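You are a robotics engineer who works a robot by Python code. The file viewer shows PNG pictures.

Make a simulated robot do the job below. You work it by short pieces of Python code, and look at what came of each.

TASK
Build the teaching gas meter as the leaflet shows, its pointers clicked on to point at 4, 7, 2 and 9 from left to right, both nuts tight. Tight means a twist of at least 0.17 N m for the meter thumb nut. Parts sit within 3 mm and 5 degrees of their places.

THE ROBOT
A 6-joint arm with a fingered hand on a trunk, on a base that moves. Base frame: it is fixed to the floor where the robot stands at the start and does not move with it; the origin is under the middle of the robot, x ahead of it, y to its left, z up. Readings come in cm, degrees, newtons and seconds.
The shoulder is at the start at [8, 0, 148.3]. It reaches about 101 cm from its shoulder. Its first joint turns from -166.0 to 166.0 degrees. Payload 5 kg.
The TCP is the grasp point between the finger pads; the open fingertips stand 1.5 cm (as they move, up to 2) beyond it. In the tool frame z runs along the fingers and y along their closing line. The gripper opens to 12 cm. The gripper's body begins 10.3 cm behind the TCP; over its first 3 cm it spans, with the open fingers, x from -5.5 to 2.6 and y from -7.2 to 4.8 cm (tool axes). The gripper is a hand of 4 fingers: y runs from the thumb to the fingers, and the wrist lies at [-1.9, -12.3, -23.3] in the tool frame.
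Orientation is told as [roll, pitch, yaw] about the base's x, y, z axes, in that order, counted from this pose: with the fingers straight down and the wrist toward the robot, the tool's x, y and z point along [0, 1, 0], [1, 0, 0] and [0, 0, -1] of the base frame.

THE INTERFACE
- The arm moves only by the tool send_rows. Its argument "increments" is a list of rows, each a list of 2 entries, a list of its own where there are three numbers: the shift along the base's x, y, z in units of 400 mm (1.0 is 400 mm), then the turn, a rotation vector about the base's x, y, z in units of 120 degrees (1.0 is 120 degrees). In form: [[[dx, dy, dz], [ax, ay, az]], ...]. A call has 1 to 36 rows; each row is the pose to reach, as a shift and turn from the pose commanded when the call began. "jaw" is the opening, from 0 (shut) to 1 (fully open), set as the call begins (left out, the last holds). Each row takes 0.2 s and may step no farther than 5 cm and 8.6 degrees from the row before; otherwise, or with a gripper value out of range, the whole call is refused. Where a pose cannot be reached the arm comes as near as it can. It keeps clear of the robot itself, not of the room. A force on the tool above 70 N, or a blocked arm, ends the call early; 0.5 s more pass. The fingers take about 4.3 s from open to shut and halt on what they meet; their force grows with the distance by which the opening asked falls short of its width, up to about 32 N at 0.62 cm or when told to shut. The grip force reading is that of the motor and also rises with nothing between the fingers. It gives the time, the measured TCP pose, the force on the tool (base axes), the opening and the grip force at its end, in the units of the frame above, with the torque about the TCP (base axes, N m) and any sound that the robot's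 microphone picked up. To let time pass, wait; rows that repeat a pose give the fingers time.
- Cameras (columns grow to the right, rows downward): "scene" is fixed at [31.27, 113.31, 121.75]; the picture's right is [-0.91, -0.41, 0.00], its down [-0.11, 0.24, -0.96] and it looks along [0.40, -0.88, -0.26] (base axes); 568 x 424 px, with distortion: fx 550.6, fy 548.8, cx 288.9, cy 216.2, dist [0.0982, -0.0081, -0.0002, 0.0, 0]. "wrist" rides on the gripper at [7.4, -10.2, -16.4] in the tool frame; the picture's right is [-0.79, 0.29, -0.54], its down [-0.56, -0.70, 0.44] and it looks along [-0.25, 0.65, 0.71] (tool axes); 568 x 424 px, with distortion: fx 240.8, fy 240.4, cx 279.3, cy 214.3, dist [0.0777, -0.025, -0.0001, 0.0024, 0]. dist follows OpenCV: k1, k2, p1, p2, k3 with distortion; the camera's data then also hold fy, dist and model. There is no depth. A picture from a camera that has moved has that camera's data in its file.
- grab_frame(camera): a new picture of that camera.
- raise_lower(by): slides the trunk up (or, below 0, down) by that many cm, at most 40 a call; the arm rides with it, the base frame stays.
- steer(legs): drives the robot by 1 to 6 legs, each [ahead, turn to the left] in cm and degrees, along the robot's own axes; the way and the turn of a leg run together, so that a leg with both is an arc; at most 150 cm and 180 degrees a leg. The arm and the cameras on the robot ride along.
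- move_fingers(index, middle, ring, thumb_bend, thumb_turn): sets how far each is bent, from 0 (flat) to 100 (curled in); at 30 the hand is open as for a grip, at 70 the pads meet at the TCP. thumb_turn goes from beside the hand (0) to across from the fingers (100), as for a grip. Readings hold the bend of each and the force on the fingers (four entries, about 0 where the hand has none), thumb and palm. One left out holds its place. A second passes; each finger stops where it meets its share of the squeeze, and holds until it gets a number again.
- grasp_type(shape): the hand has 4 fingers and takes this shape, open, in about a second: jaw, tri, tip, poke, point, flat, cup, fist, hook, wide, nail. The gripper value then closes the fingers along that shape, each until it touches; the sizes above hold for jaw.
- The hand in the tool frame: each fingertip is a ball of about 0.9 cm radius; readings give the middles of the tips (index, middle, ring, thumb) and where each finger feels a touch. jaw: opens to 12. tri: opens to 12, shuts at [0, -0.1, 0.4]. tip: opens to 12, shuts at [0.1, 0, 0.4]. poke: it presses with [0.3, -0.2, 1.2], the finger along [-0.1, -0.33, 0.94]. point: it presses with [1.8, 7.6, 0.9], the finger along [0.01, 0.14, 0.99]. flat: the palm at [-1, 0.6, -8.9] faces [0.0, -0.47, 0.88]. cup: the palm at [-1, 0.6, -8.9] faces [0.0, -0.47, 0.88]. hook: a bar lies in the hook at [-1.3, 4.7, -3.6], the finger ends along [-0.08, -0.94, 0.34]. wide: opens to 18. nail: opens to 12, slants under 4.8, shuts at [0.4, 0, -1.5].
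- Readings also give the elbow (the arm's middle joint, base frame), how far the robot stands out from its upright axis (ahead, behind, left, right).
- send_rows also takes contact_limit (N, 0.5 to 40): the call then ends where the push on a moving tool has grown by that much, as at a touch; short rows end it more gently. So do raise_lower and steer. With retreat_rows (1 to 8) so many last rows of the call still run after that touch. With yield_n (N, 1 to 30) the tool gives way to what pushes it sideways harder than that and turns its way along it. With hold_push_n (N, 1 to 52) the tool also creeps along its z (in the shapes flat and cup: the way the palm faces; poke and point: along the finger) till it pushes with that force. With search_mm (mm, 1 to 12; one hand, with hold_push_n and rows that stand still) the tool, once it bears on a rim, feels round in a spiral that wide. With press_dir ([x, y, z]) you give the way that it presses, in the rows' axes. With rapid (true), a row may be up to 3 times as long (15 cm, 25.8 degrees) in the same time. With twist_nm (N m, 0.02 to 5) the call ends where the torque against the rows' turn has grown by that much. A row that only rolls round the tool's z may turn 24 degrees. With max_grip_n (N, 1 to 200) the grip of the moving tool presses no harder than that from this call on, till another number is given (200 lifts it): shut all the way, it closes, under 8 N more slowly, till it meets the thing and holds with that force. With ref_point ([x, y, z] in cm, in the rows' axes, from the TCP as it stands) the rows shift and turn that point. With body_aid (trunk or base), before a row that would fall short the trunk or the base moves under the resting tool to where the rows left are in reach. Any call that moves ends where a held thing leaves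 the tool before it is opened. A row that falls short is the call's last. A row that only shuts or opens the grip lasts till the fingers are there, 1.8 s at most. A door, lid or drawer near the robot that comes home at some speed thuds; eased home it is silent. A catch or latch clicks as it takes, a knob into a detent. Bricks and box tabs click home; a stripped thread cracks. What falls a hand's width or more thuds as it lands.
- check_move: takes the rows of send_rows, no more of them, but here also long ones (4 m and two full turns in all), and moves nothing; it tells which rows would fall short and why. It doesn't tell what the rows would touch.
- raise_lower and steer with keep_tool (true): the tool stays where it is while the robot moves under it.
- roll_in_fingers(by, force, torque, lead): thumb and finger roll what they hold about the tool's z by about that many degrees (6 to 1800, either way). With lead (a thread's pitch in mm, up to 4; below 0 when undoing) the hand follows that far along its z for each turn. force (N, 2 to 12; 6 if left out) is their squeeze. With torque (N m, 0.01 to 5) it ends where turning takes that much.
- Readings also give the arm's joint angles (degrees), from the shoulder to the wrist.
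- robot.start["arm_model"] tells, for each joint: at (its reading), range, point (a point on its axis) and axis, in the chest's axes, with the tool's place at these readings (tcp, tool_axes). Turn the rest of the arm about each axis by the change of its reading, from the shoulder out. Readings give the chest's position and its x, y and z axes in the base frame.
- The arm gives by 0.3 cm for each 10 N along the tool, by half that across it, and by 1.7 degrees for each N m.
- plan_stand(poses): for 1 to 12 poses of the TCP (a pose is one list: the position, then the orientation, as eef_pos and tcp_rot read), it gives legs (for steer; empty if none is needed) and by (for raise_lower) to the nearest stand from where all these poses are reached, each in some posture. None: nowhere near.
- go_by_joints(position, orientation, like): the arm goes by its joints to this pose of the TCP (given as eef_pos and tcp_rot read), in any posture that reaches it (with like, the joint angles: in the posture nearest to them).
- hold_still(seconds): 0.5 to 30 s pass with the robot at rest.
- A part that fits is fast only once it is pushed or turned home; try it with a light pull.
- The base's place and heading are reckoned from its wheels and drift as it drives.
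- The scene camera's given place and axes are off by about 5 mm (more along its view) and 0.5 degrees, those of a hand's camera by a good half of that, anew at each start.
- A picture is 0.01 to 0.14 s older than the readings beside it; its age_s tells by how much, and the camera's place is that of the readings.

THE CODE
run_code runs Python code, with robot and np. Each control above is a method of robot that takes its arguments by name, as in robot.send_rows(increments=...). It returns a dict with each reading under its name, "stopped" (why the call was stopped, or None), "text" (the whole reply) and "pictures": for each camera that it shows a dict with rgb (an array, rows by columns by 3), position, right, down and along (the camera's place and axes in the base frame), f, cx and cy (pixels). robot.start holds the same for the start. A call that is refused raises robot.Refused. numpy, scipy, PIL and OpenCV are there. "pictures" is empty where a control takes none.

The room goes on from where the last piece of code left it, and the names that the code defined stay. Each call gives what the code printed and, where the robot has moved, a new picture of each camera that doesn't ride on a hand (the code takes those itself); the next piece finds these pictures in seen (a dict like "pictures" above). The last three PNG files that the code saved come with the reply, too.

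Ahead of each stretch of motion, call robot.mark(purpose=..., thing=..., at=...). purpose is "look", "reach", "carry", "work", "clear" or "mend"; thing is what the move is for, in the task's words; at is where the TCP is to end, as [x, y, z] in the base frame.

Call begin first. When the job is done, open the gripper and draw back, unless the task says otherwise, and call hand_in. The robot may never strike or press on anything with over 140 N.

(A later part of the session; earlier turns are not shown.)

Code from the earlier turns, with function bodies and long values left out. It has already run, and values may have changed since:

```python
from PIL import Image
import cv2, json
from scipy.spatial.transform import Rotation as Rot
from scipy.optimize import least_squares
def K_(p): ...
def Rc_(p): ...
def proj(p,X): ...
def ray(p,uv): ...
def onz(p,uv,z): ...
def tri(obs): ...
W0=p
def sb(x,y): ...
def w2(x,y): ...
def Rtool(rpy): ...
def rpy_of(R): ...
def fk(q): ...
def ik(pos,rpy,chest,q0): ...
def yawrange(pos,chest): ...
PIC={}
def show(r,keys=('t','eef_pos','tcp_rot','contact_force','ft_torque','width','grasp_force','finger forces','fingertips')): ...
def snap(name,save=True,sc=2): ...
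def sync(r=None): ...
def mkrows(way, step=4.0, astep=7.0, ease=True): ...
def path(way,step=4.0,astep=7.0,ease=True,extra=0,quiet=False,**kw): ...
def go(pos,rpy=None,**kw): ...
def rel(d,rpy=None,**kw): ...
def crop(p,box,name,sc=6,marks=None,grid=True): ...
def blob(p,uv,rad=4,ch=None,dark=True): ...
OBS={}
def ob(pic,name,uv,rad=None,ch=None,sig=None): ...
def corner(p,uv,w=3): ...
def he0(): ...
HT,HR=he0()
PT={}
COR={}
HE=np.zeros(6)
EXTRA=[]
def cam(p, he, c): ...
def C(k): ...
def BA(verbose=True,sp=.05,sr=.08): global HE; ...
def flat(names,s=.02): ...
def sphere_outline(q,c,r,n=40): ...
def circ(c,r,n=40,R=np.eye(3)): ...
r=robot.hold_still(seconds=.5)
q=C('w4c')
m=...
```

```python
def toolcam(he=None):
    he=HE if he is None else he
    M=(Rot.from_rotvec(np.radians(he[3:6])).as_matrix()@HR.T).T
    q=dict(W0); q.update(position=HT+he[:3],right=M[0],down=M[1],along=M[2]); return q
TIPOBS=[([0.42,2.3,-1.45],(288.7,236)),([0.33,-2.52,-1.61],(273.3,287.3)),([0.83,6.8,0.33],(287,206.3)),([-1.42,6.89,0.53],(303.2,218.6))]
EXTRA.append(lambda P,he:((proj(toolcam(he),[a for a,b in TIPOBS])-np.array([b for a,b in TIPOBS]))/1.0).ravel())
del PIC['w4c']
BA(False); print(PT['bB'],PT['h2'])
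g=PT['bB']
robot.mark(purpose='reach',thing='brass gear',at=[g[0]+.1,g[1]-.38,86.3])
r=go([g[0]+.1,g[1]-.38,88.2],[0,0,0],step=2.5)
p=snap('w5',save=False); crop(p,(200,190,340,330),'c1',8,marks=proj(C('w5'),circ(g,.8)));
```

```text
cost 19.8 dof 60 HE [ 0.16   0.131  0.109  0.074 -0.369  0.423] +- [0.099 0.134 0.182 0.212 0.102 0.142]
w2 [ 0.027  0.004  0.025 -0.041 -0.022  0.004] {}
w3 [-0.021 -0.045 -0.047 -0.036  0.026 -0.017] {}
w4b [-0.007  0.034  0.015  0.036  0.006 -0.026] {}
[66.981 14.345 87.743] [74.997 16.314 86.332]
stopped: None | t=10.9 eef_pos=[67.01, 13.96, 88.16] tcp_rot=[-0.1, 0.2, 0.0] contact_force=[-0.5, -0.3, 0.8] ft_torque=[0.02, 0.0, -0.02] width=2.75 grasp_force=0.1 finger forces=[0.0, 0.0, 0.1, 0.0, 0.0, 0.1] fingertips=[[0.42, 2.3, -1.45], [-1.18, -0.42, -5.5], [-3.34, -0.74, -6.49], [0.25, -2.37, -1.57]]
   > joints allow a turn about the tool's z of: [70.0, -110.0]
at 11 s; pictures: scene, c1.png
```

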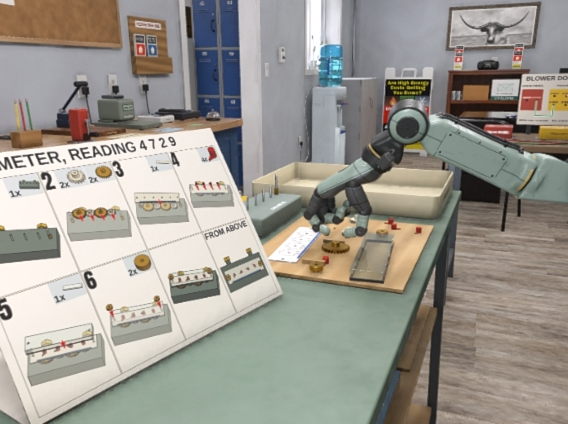

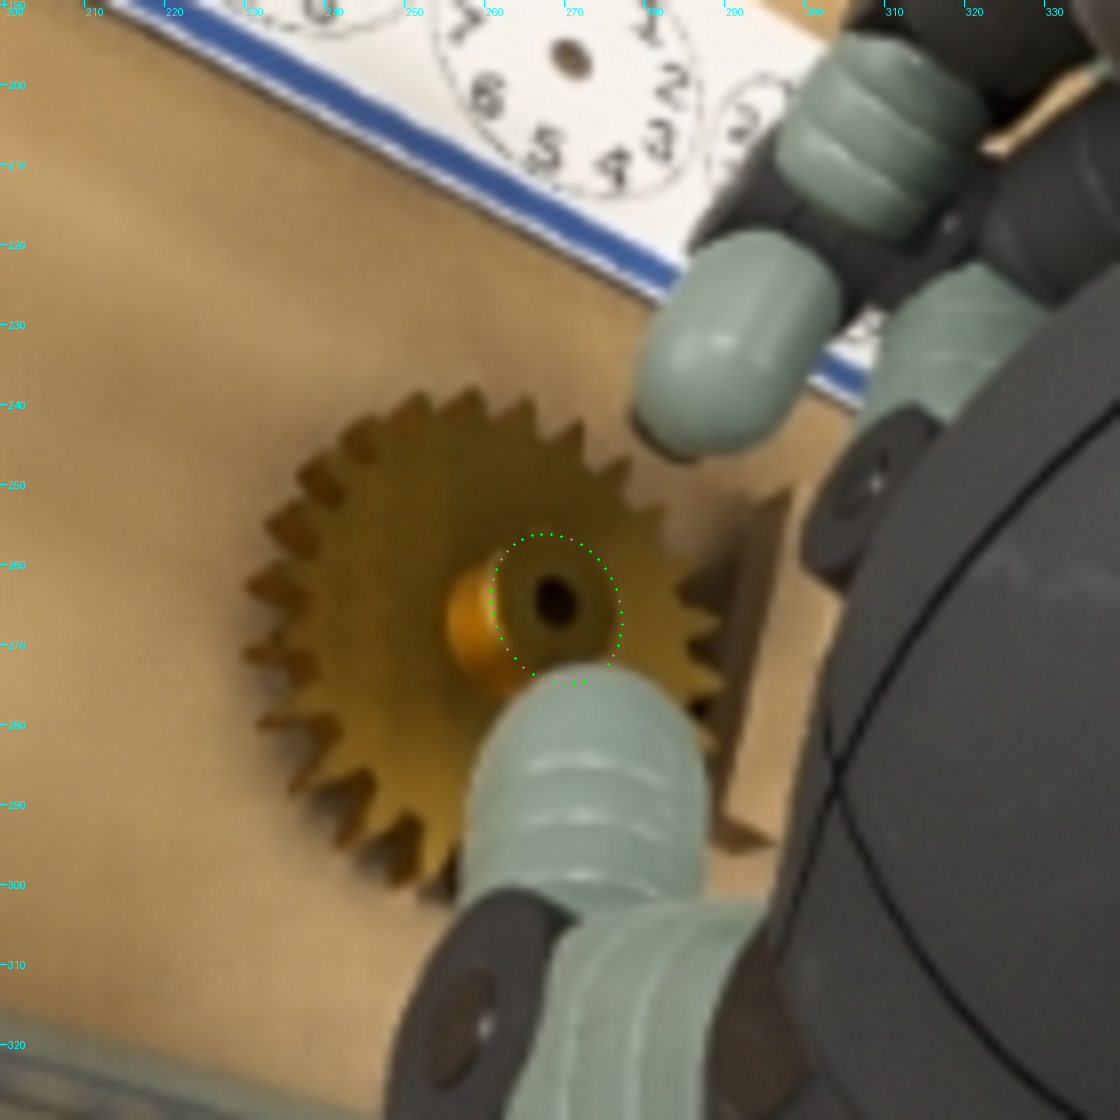

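```python
def autoob(k,names,rad_cm=.5,maxd=2.5):
    q=C(k)
    for n in names:
        uv=proj(q,PT[n])[0]
        if not(8<uv[0]<560 and 8<uv[1]<416): continue
        rr=rad_cm*(1.2 if n[0]=='n' else 1)
        rad=np.linalg.norm(proj(q,circ(PT[n],rr))-uv,axis=1).max()
        u=blob(PIC[k],uv,rad,2 if n[0] in'hH' else None)
        print(k,n,np.round(u-uv,2),end=' | ')
        if np.linalg.norm(u-uv)<maxd: OBS[(k,n)]=(u,.15)
    print()
autoob('w5',['bB','h0','h1','h2'])
Image.fromarray(PIC['w5']['rgb']).resize((1136,848),Image.LANCZOS).save('w5.png')
print('cover bottom corners',onz(C('w3'),[(179.5,270.5),(154,327.5),(0,216)],86.15))
print('top',[onz(C('w3'),[(182.5,265.5),(157.5,326),(161.5,290.5)],z) for z in(87.5,87.9)])
crop(seen['scene'],(290,200,420,300),'c2',9);
```

```text
w5 bB [-0.34 -0.72] | w5 h0 [-0.4  -0.58] | w5 h1 [-0.4  -0.63] | w5 h2 [-0.23 -0.51] | 
cover bottom corners [[63.111  6.615 86.15 ]
 [57.368  5.685 86.15 ]
 [60.134 21.351 86.15 ]]
top [array([[63.235,  6.731, 87.5  ],
       [57.374,  5.625, 87.5  ],
       [60.145,  7.097, 87.5  ]]), array([[63.083,  6.757, 87.9  ],
       [57.309,  5.668, 87.9  ],
       [60.039,  7.119, 87.9  ]])]
at 11 s; pictures: w5.png, c2.png
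```

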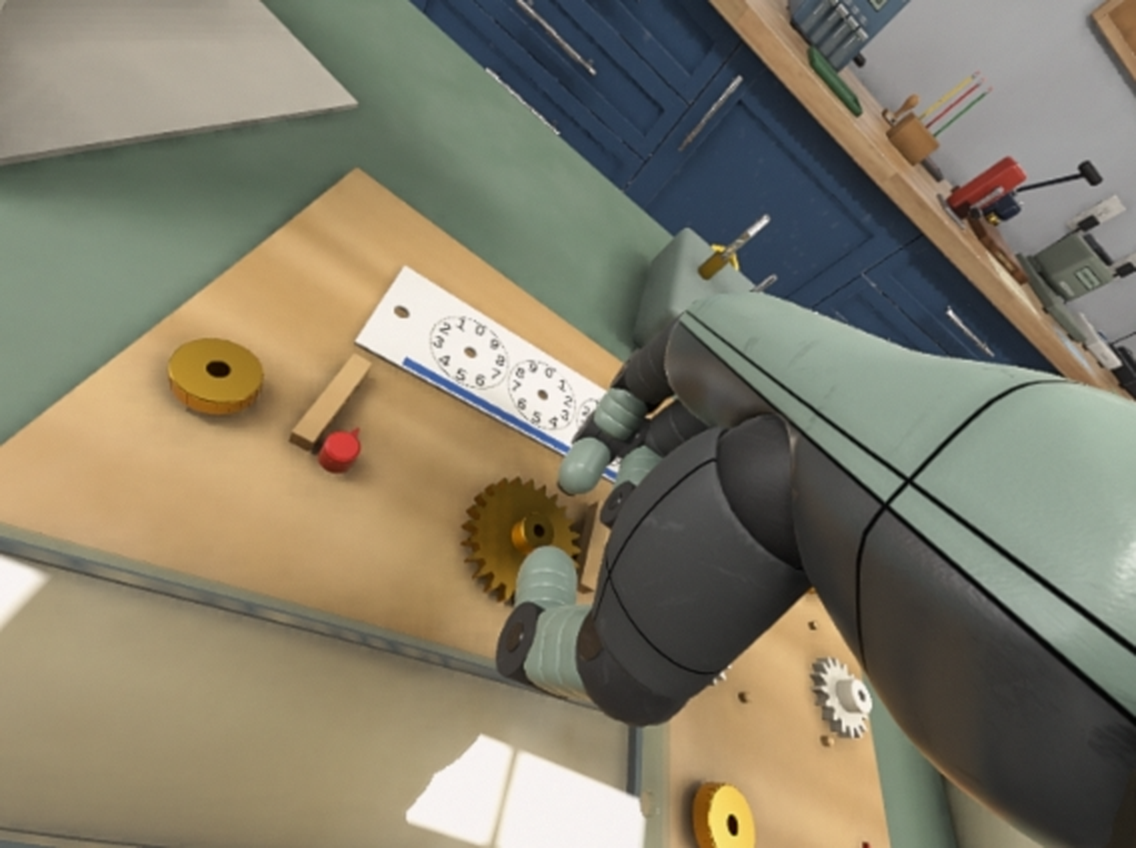

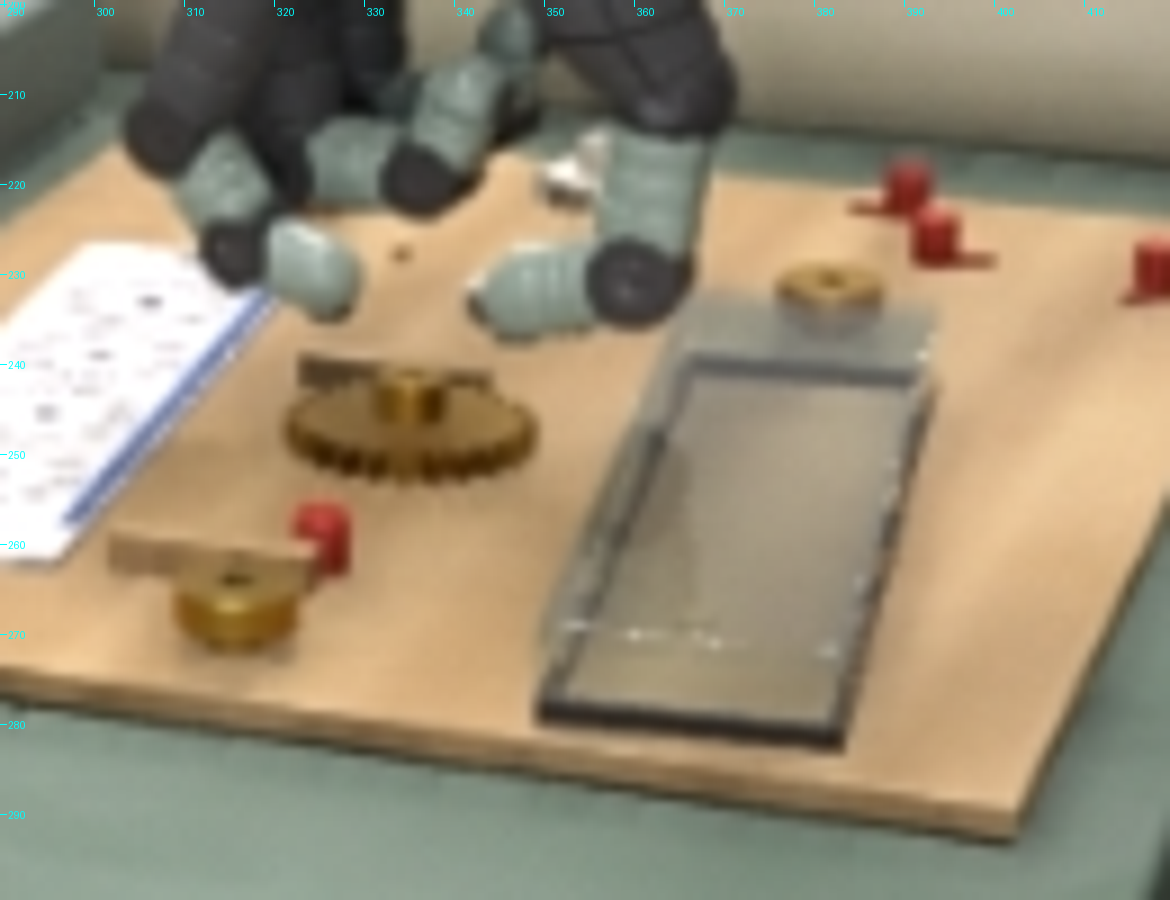

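```python
BA(False)
def tcp_for(X,yaw,off):
    return np.array(X,float)-Rtool([0,0,yaw])@np.array(off,float)
g=PT['bB']; OFFN=[.35,-.03,0]
a=tcp_for([g[0],g[1],88.0],-30,OFFN); b=tcp_for([g[0],g[1],87.5],-45,OFFN)
r=path([(a,[0,0,-30]),(b,[0,0,-45])])
p=snap('w6'); autoob('w6',['bB','h0','h1','h2','h3','h4','h5']); crop(p,(200,190,340,330),'c1',8,marks=proj(C('w6'),circ(g,.8)));
```

```text
cost 21.1 dof 68 HE [ 0.153  0.126  0.116  0.042 -0.341  0.432] +- [0.098 0.134 0.181 0.199 0.097 0.136]
w3 [-0.016 -0.034 -0.043 -0.032  0.025 -0.011] {}
w4b [ 0.004  0.061  0.025  0.036  0.006 -0.019] {}
w5 [-0.015 -0.026 -0.009  0.005 -0.002 -0.012] {}
stopped: None | t=12.9 eef_pos=[66.76, 13.99, 87.47] tcp_rot=[0.1, -0.1, -45.1] contact_force=[0.0, -0.1, 0.4] ft_torque=[0.02, -0.01, 0.01] width=2.75 grasp_force=0.1 finger forces=[0.1, 0.0, 0.1, 0.0, 0.1, 0.0] fingertips=[[0.42, 2.3, -1.45], [-1.18, -0.42, -5.5], [-3.34, -0.74, -6.49], [0.25, -2.37, -1.57]]
   > joints allow a turn about the tool's z of: [30.0, -160.0]
w6 bB [-2.55 -1.99] | w6 h0 [-2.57 -2.24] | w6 h1 [-2.29 -2.  ] | w6 h2 [-2.08 -1.73] | w6 h3 [-1.87 -1.45] | w6 h4 [-1.44 -1.46] | w6 h5 [-1.37 -1.31] |
at 13 s; pictures: scene, w6.png, c1.png
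```

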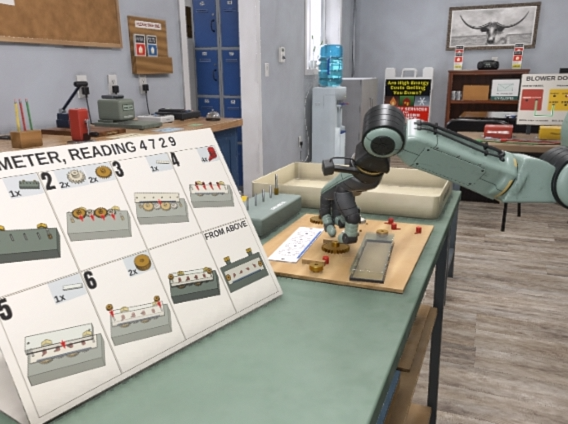

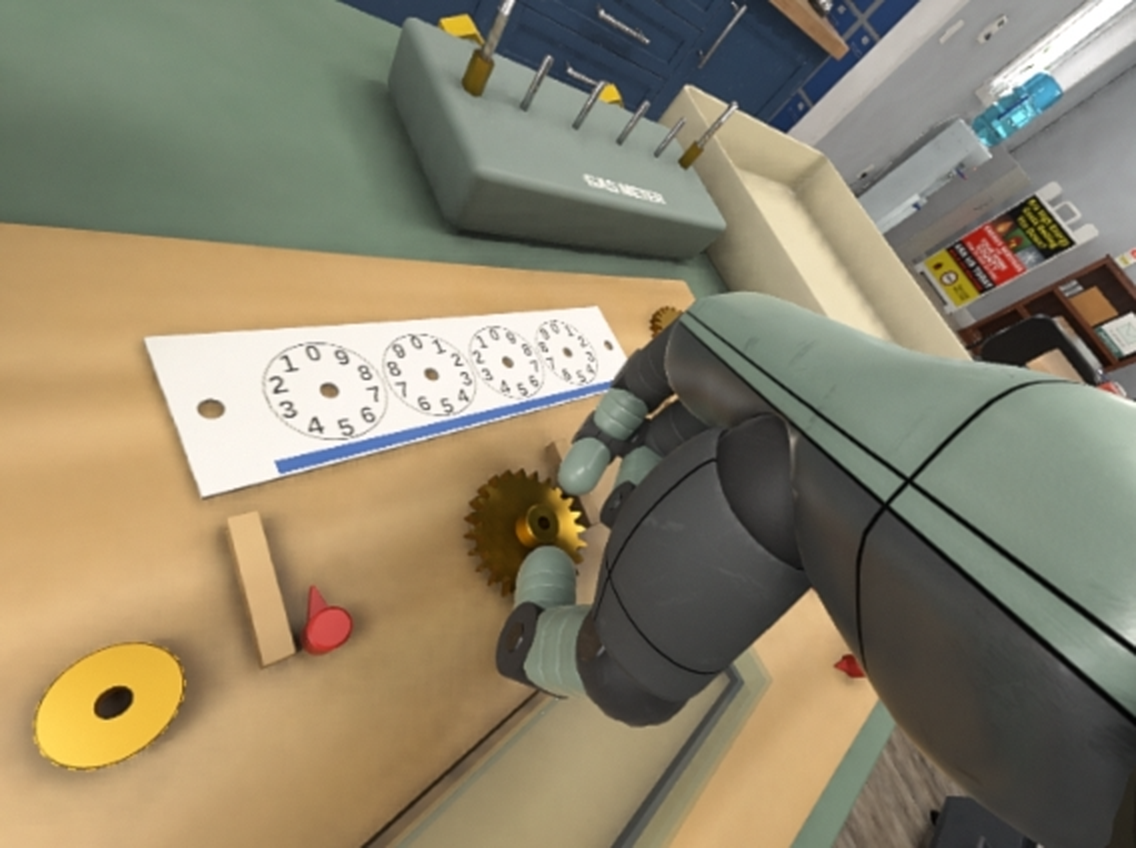

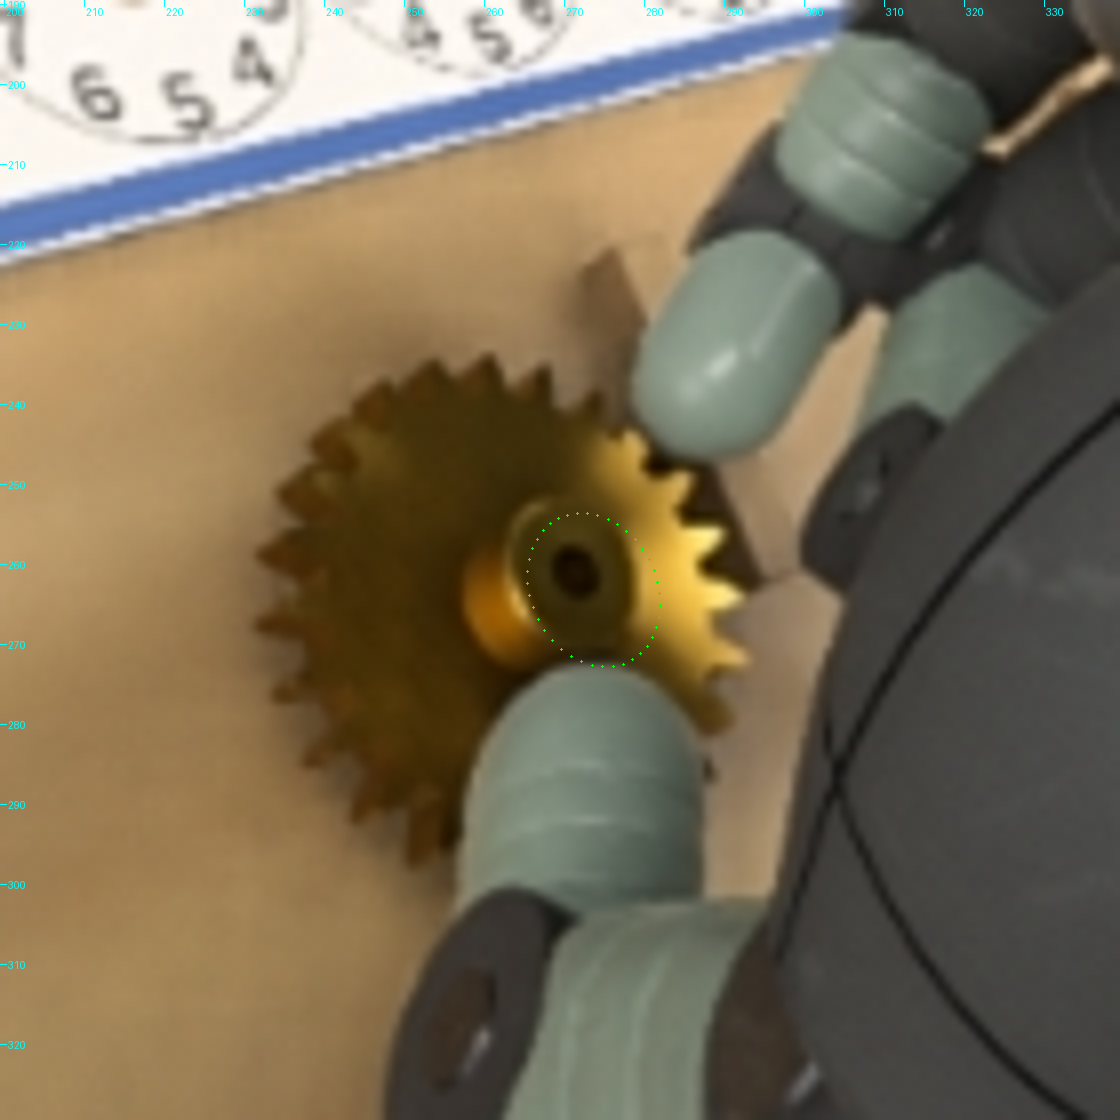

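```python
autoob('w6',['bB','h0','h1','h2','h3','h4','h5'],maxd=5)
ob('w6','n2',w2(113,702),13); ob('w5','n2',w2(218,369),8); ob('w5','n1',w2(733,824),8); ob('w5','wA',w2(861,696),4.5)
BA(False); print(PT['bB'])
crop(PIC['w6'],(220,0,380,100),'c1',9); crop(PIC['w5'],(330,95,400,160),'c2',10);
```

```text
w6 bB [-2.55 -1.99] | w6 h0 [-2.57 -2.24] | w6 h1 [-2.29 -2.  ] | w6 h2 [-2.08 -1.73] | w6 h3 [-1.87 -1.45] | w6 h4 [-1.44 -1.46] | w6 h5 [-1.37 -1.31] | 
cost 86.4 dof 89 HE [ 0.006  0.326  0.363  0.036 -0.278  0.464] +- [0.067 0.088 0.114 0.144 0.084 0.128]
w4b [ 0.027  0.078  0.011 -0.036 -0.029 -0.039] {}
w5 [ 0.002 -0.022 -0.04   0.263  0.052 -0.062] {'wA': [-0.9, 0.8]}
w6 [-0.042 -0.005  0.039  0.019  0.001 -0.004] {}
[67.234 14.248 87.447]
at 13 s; pictures: c1.png, c2.png
```

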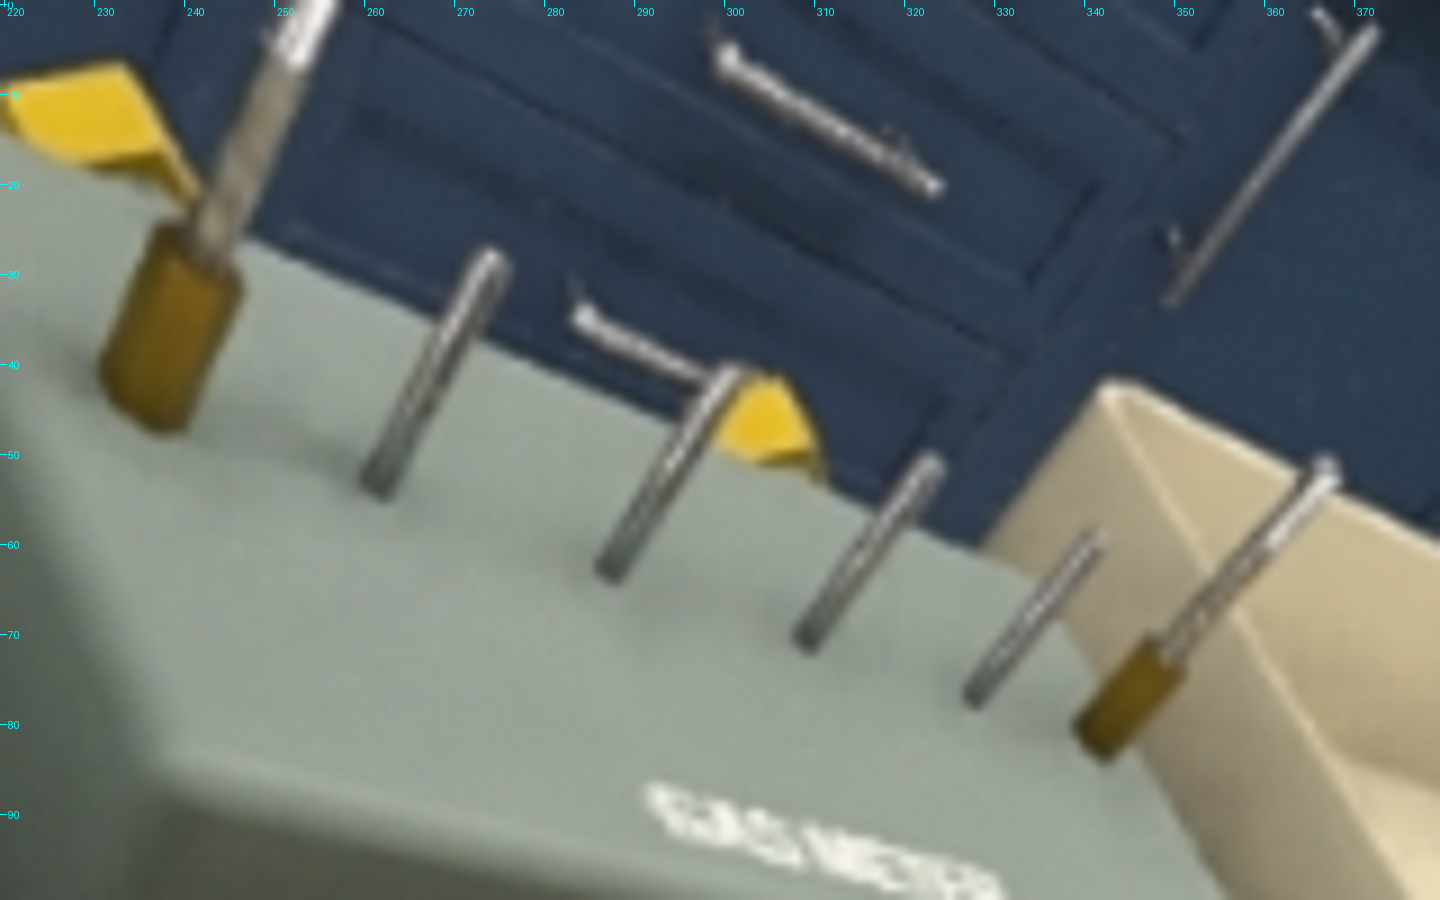

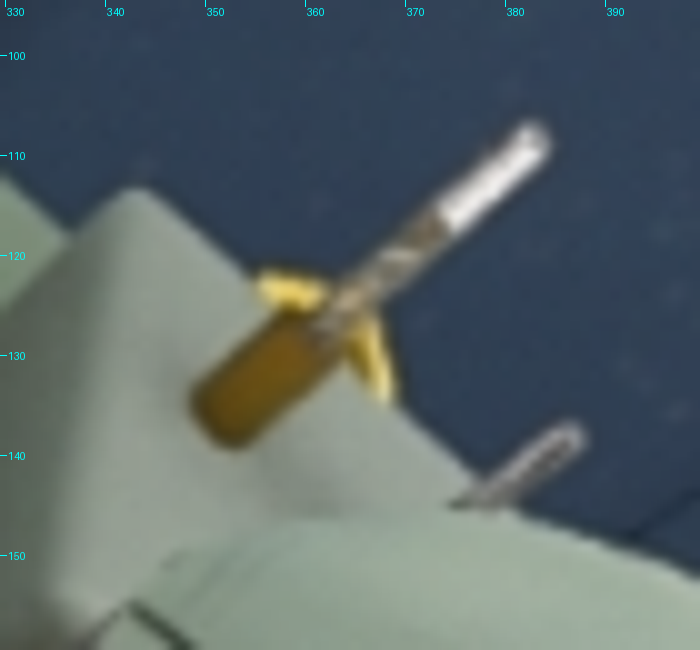

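```python
for n,uv in dict(a1t=(274.7,27.7),a2t=(301.6,40.2),a3t=(323.4,50.4),a4t=(341.8,58.8),a5t=(367.5,51.3),a1b=(261.2,53.6),a2b=(287.2,63),a3b=(309.1,70.9),a4b=(327.6,77.2)).items(): ob('w6',n,uv,sig=.4)
ob('w5','a0t',(383.4,107.8));ob('w5','a1t',(387.1,137.8))
for k in list(OBS):
    if k[1] in('wA','wB','n1','n2','bA'): OBS[k]=(OBS[k][0],.35)
def arb(P,he):
    out=[]
    for i in '1234':
        if 'a'+i+'t' in P and 'a'+i+'b' in P: out+=list((P['a'+i+'t']-P['a'+i+'b'])[:2]/.02)
    T=np.array([P['a%dt'%i] for i in range(6)]); s=np.array([10.3,6.6,2.2,-2.2,-6.6,-10.3])
    c=T.mean(0)[:2]; d=(T[:,:2]-c).T@s/(s@s)
    out+=list(((T[:,:2]-c-np.outer(s,d))/.03).ravel())
    return np.array(out)
EXTRA+= [arb,flat(['a1t','a2t','a3t','a4t']),flat(['a1b','a2b','a3b','a4b']),flat(['a0t','a5t'])]
BA()
print(np.linalg.norm(np.diff([PT['h%d'%i] for i in range(6)],axis=0),axis=1),np.linalg.norm(np.diff([PT['a%dt'%i] for i in range(6)],axis=0),axis=1))
for k in PIC:
    p=PIC[k]; R=Rtool(p['rd']['tcp_rot']); print(k,R.T@(p['position']-p['rd']['eef_pos'])-HT,rpy_of(Rc_(p).T@HR),p['rd']['tcp_rot'],p['age_s'])
```

```text
cost 60.7 dof 139 HE [ 0.013  0.312  0.361  0.01  -0.286  0.465] +- [0.068 0.087 0.114 0.142 0.078 0.134]
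w1 [ 0.062  0.144 -0.002 -0.014 -0.011  0.137] {}
w2 [ 0.029 -0.014  0.011 -0.054 -0.008  0.028] {}
w3 [-0.02  -0.033 -0.031 -0.067  0.026 -0.002] {}
w4b [ 0.022  0.072  0.016 -0.002 -0.01  -0.007] {}
w5 [ 0.007 -0.014 -0.036  0.099 -0.    -0.061] {'wA': [-1.5, 0.8]}
w6 [-0.041 -0.003  0.039  0.008 -0.009 -0.008] {}
a0t [91.284 10.037 94.891] [0.099 0.085 0.131]
a1b [91.489  6.333 89.586] [0.092 0.084 0.133]
a1t [91.487  6.335 92.609] [0.091 0.083 0.13 ]
a2b [91.717  1.947 89.591] [0.092 0.084 0.134]
a2t [91.714  1.947 92.611] [0.09  0.083 0.131]
a3b [91.937 -2.445 89.592] [0.095 0.084 0.134]
a3t [91.94  -2.445 92.606] [0.094 0.084 0.131]
a4b [92.177 -6.848 89.592] [0.102 0.088 0.134]
a4t [92.177 -6.848 92.602] [0.101 0.088 0.131]
a5t [ 92.363 -10.538  94.886] [0.111 0.093 0.133]
bA [77.247 -3.985 87.47 ] [0.091 0.074 0.112]
bB [67.235 14.248 87.444] [0.064 0.065 0.107]
h0 [74.182 24.243 86.091] [0.074 0.074 0.115]
h1 [74.677 20.576 86.074] [0.069 0.07  0.114]
h2 [75.25  16.212 86.072] [0.067 0.067 0.113]
h3 [75.82  11.849 86.071] [0.065 0.066 0.113]
h4 [76.383  7.476 86.075] [0.066 0.065 0.113]
h5 [76.888  3.823 86.072] [0.068 0.065 0.114]
n1 [61.044  2.086 87.054] [0.072 0.067 0.11 ]
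n2 [66.263 27.07  87.091] [0.075 0.081 0.124]
pc1 [79.795  3.169 86.099] [0.19  0.089 0.211]
pc2 [74.179  2.471 86.059] [0.147 0.081 0.196]
pc3 [71.077 24.768 86.199] [0.127 0.102 0.196]
pc4 [76.796 25.521 86.269] [0.174 0.113 0.215]
peg1 [72.372  0.632 86.108] [0.139 0.079 0.194]
peg2 [66.442  0.264 86.011] [0.106 0.075 0.179]
peg3 [66.77  -5.695 86.195] [0.092 0.085 0.134]
wA [69.411 -6.837 87.481] [0.082 0.073 0.11 ]
wB [67.597  3.68  87.464] [0.075 0.067 0.112]
[3.7   4.401 4.401 4.409 3.687] [4.353 4.394 4.398 4.409 4.343]
w0 [-0.003 -0.046  0.   ] [-0.08   0.08  -0.095] [0.0, 0.0, -0.1] 0.025
w1 [ 0.02   0.    -0.138] [-0.023 -0.04  -0.215] [0.0, -0.1, -0.2] 0.024
w2 [0.081 0.051 0.037] [-0.162  0.052 -0.158] [-0.1, 0.0, -0.2] 0.05
w3 [-0.     0.035 -0.008] [-0.158  0.064 -0.127] [-0.2, 0.1, -0.1] 0.033
w4b [ 0.    -0.114  0.06 ] [-0.077  0.044 -0.106] [-0.2, 0.2, -0.1] 0.048
w5 [ 0.046 -0.011 -0.048] [-0.049  0.207 -0.017] [-0.1, 0.2, 0.0] 0.025
w6 [ 0.206 -0.056  0.055] [  0.045   0.108 -45.084] [0.1, -0.1, -45.1] 0.047
at 13 s; pictures: none, as the robot has not moved
```

```python
g=PT['bB']
r=path([(tcp_for([g[0],g[1],86.9],-45,OFFN),[0,0,-45]),(tcp_for([g[0],g[1],85.6],-45,OFFN),[0,0,-45])],step=.2,ease=False,contact_limit=2.0)
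p=snap('w7',save=False); autoob('w7',['bB','h0','h1','h2','h3','h4']); crop(p,(200,190,340,330),'c1',8,marks=proj(C('w7'),circ(g,.8)));
```

```text
stopped: stopped in row 10: the force on the tool changed by as much as was asked; the commanded pose now lies on the row's line, as far along as the tool got | t=15.4 eef_pos=[66.9, 13.9, 86.06] tcp_rot=[0.1, -0.2, -44.9] contact_force=[0.1, 1.3, 0.6] ft_torque=[0.0, -0.04, 0.0] width=2.75 grasp_force=0.1 finger forces=[1.5, 0.1, 0.0, 0.1, 0.0, 0.0] fingertips=[[0.42, 2.3, -1.45], [-1.18, -0.42, -5.5], [-3.34, -0.74, -6.49], [0.25, -2.37, -1.57]]
   > touch: [[0.91, 1.81, -0.6], -, -, -]
   > joints allow a turn about the tool's z of: [30.0, -170.0]
   > stopped in row 10: the force on the tool changed by as much as was asked; the commanded pose now lies on the row's line, as far along as the tool got
w7 bB [1.21 0.79] | w7 h0 [1.68 1.25] | w7 h1 [1.55 1.01] | w7 h2 [1.28 0.87] | w7 h3 [1.14 0.69] | w7 h4 [1.25 0.6 ] |
at 15 s; pictures: scene, c1.png
```

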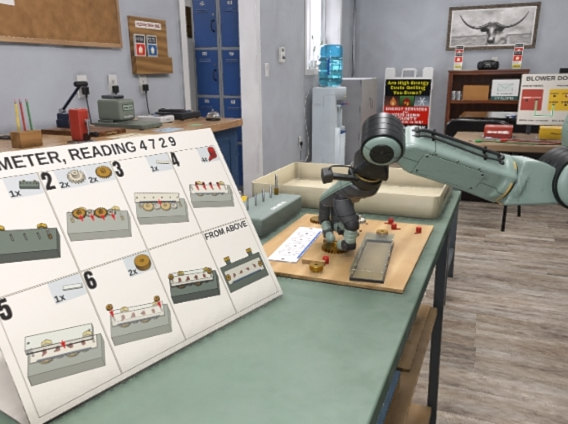

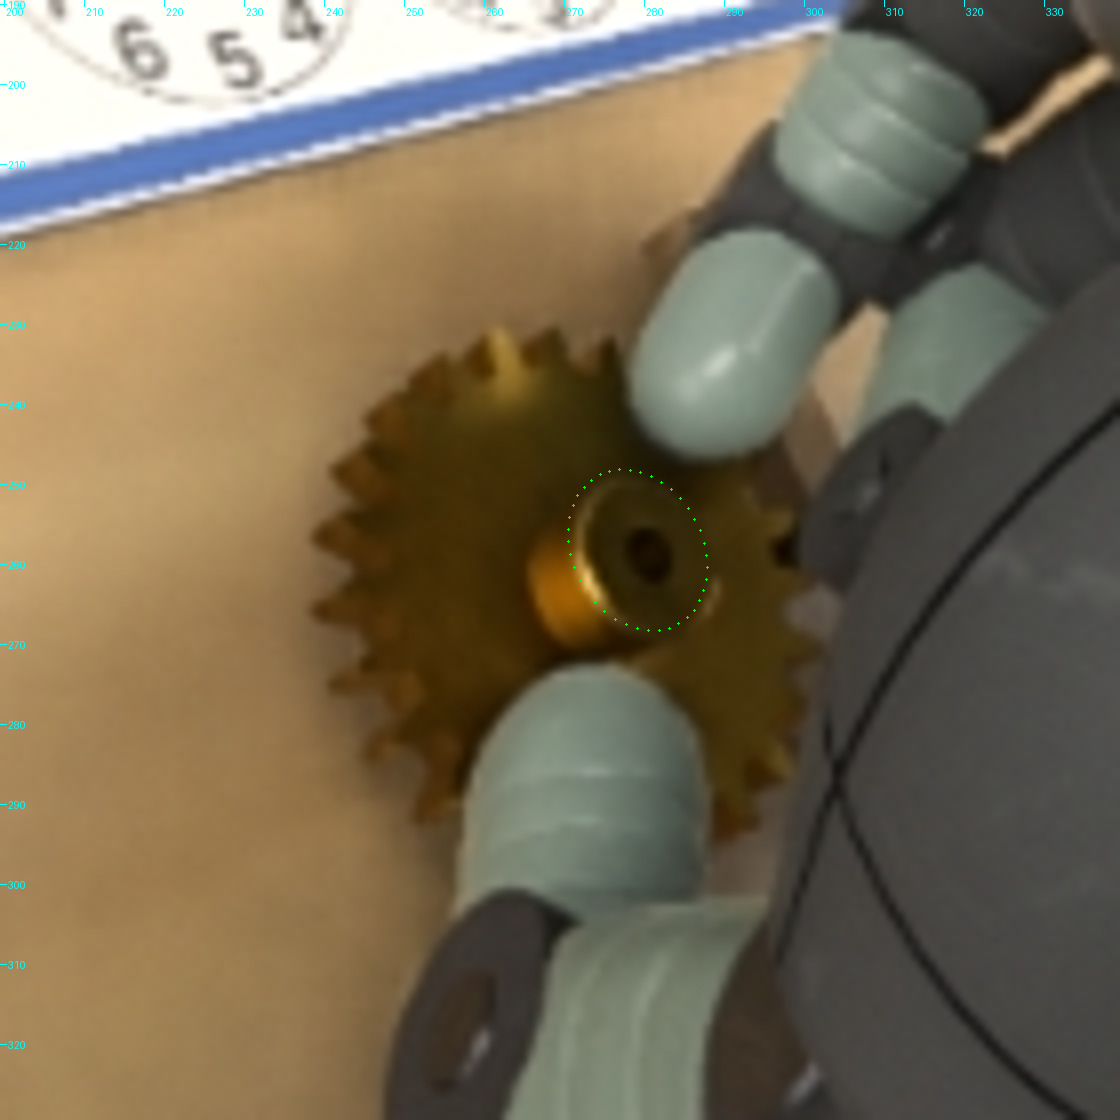

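```python
def still(n=1,**kw):
    r=robot.send_rows(increments=[[[0,0,0],[0,0,0]]]*n,**kw); show(r)
    if r['stopped'] or 'hold_push_n' in kw or 'yield_n' in kw: sync(r)
    return r
r=still(2,jaw=0,max_grip_n=10)
p=snap('w8',save=False); autoob('w8',['h0','h1','h2','h3','h4']); crop(p,(200,190,340,330),'c1',8);
```

```text
stopped: None | t=17.3 eef_pos=[66.94, 13.87, 86.06] tcp_rot=[0.1, -0.1, -44.9] contact_force=[1.5, -1.2, 1.5] ft_torque=[-0.01, -0.01, -0.03] width=0.9 grasp_force=9.8 finger forces=[10.3, 0.1, 0.1, 0.0, 8.0, 0.1] fingertips=[[0.49, 1.19, -1.45], [-1.13, -0.53, -6.52], [-3.29, -0.73, -7.31], [0.34, -1.77, -1.73]]
   > mean force: [0.55, -0.91, 1.46]
   > touch: [[0.54, 0.51, -1.23], -, -, [0.18, -0.91, -1.53]]
   > joints allow a turn about the tool's z of: [30.0, -170.0]
w8 h0 [0.45 1.04] | w8 h1 [0.58 0.82] | w8 h2 [0.58 0.53] | w8 h3 [0.74 0.42] | w8 h4 [0.8  0.31] |
at 17 s; pictures: scene, c1.png
```

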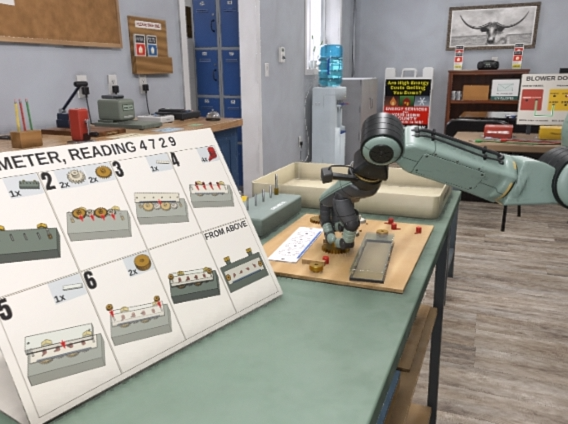

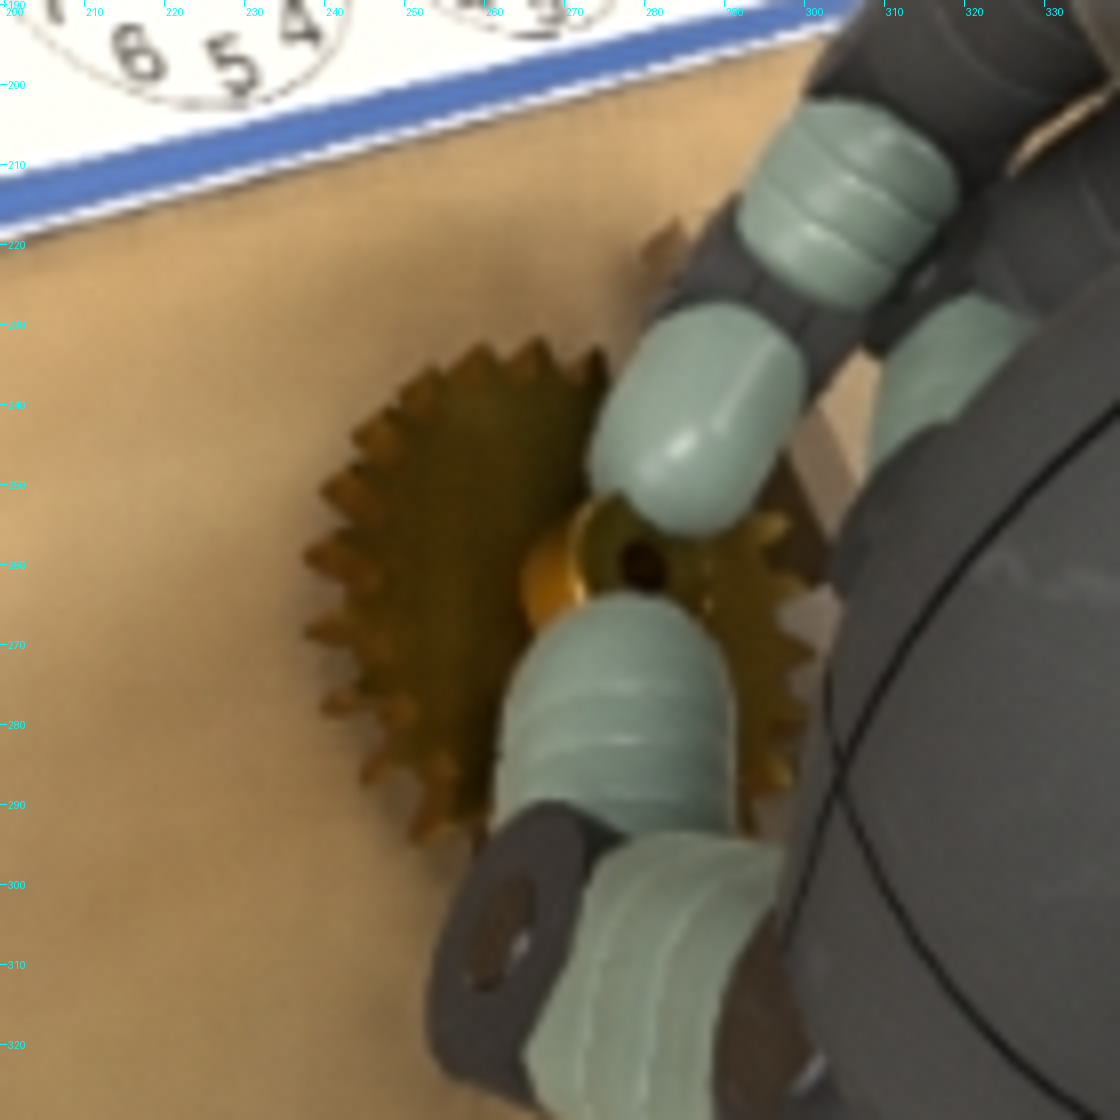

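```python
robot.mark(purpose='carry',thing='brass gear',at=[91.7,6.0,89.9])
r=rel([0,0,4],step=.8,ease=False)
p=snap('w9',save=False); autoob('w9',['h0','h1','h2','h3','h4']); crop(p,(220,210,320,320),'c1',10); 
crop(robot.grab_frame(camera='scene')['pictures']['scene'],(290,180,400,280),'c2',9);
```

```text
stopped: None | t=18.8 eef_pos=[66.93, 13.94, 90.0] tcp_rot=[0.1, -0.2, -44.9] contact_force=[-0.5, -1.2, -0.7] ft_torque=[0.02, 0.0, -0.01] width=0.62 grasp_force=10.5 finger forces=[8.3, 0.0, 0.0, 0.0, 7.9, 0.0] fingertips=[[0.64, 1.13, -1.37], [-1.16, -0.34, -6.98], [-3.33, -0.49, -7.66], [0.29, -1.53, -1.56]]
   > touch: [[0.35, 0.45, -0.75], -, -, [0.51, -1.0, -0.76]]
   > joints allow a turn about the tool's z of: [20.0, -150.0]
w9 h0 [-0.18  0.7 ] | w9 h1 [-0.16  0.67] | w9 h2 [-0.21  0.5 ] | w9 h3 [-0.2   0.31] | w9 h4 [-0.15  0.34] |
at 19 s; pictures: scene, c1.png, c2.png
```

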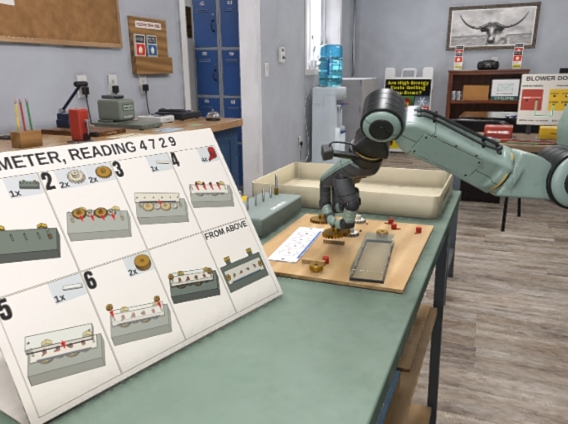

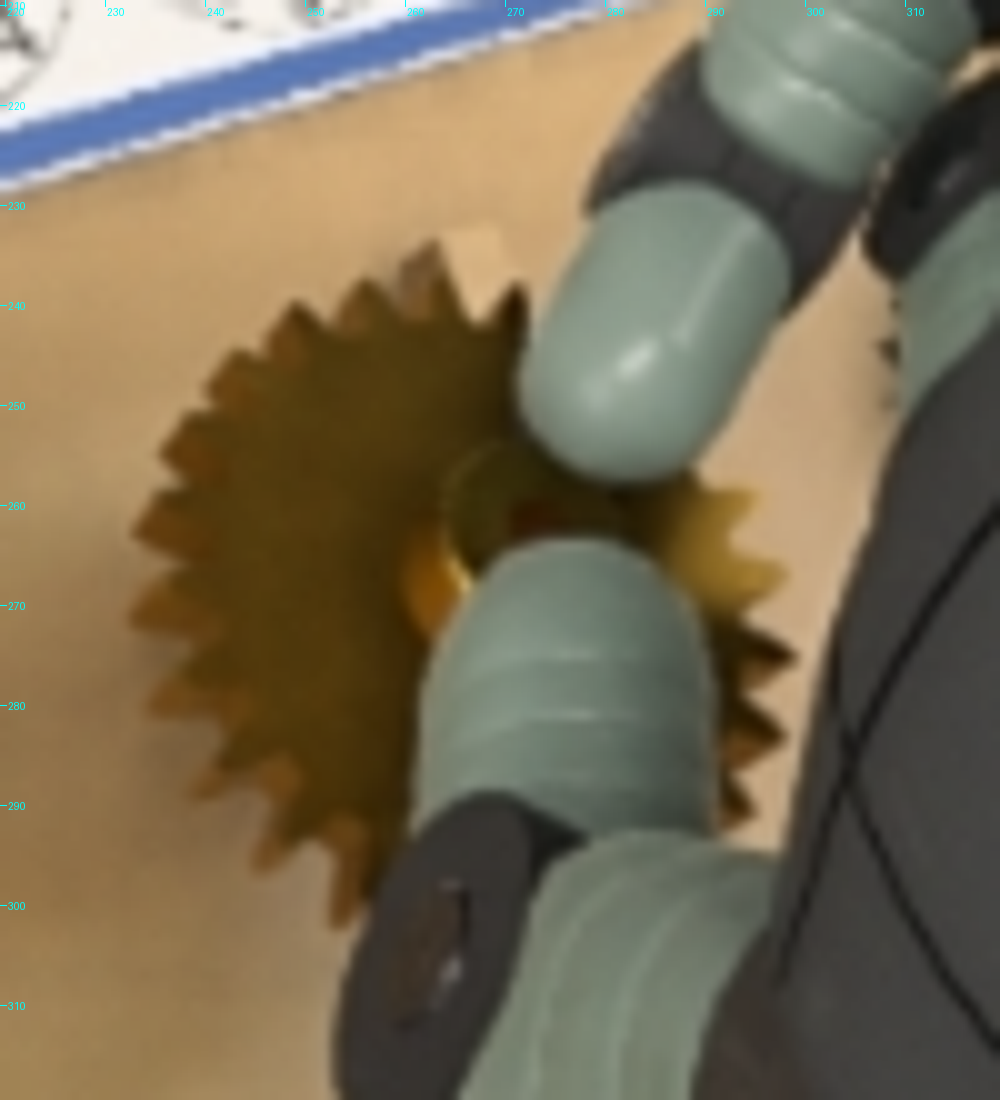

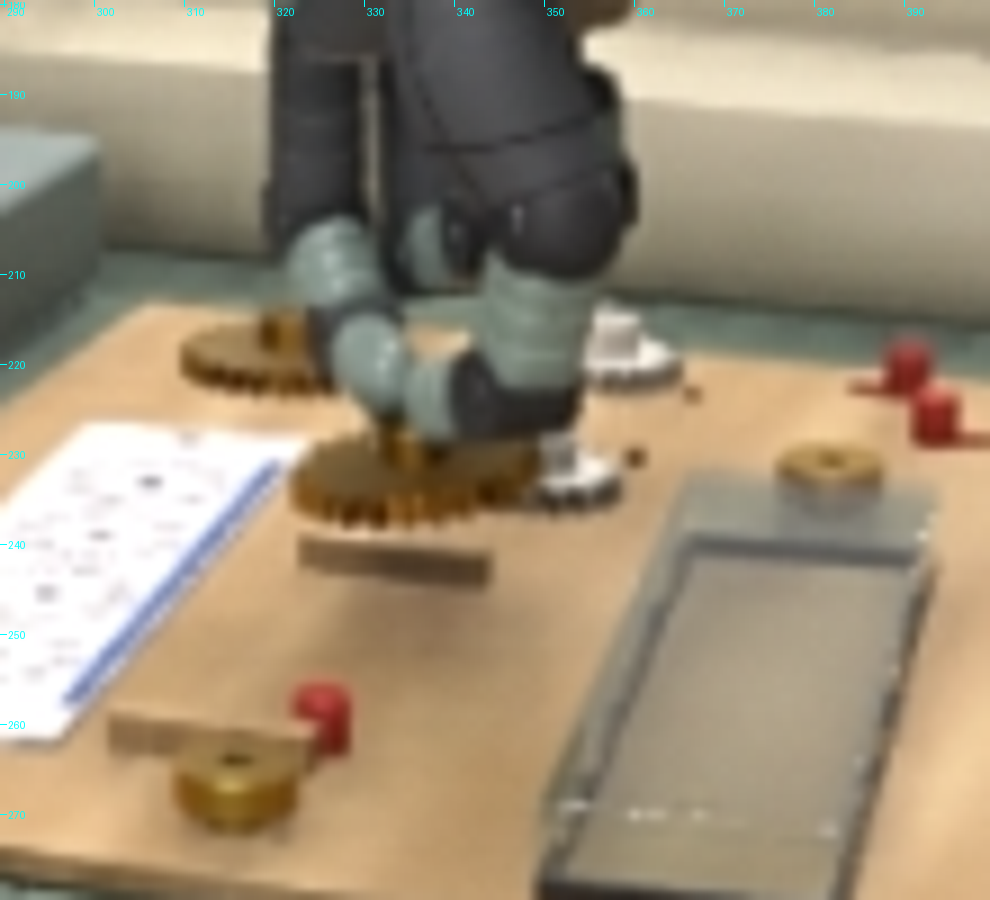

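```python
BA(False); g=PT['bB']; print(g,PT['h2'],C('w7')['tp'],C('w8')['tp'])
q=C('w7')
def fitgear(q,tips,idx,N,x0,fix=()):
    # tips: pixels of tooth tips on one face; x: centre(3), tilt(2), phase, radius
    def model(x):
        R=Rot.from_rotvec(np.radians([x[3],x[4],0])).as_matrix(); a=np.radians(x[5])+np.array(idx)*2*np.pi/N
        return x[:3]+x[6]*np.c_[np.cos(a),np.sin(a),0*a]@R.T
    def f(x): return np.r_[(proj(q,model(x))-tips).ravel(),[(x[i]-x0[i])*100 for i in fix]]
    best=min((least_squares(f,np.r_[x0[:5],ph,x0[6]]) for ph in(0,90,180,270)),key=lambda s:s.cost)
    return best.x,np.sqrt(2*best.cost/len(tips))
m=np.vstack([proj(q,circ(g,.8)),proj(q,circ(g-[0,0,.9],.8)),proj(q,circ(g-[0,0,.9],2.8,100)),proj(q,circ(g-[0,0,1.5],2.8,100))])
crop(q,(230,222,310,305),'c1',13,marks=m)
q=C('w9')
tips=[(256,237.3),(249,239.3),(243,244.3),(238,250.5),(233,263.3),(232.5,271.7),(234,281),(238.3,289.3),(245.3,296.7),(253.3,302.3)]
print(onz(q,[(273.5,262.5)],q['tp'][2]+.85)-q['tp'])
c=onz(q,[(273.3,262.5)],q['tp'][2]+.85)[0]
m=np.vstack([proj(q,circ(c,.8)),proj(q,circ(c-[0,0,.9],.8)),proj(q,circ(c-[0,0,.9],2.8,100)),proj(q,circ(c-[0,0,1.5],2.8,100))])
crop(q,(222,225,305,310),'c2',13,marks=m);
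```

```text
cost 71.2 dof 171 HE [ 0.047  0.301  0.294  0.089 -0.281  0.479] +- [0.061 0.075 0.099 0.128 0.075 0.131]
w7 [ 0.045  0.049 -0.023  0.03   0.008  0.026] {}
w8 [ 0.03  -0.007 -0.041  0.035  0.019 -0.016] {}
w9 [-0.026 -0.031  0.042 -0.01  -0.011 -0.033] {}
[67.185 14.283 87.507] [75.187 16.246 86.135] [66.94  13.945 86.07 ] [66.984 13.914 86.055]
[[0.227 0.665 0.85 ]]
at 19 s; pictures: c1.png, c2.png
```

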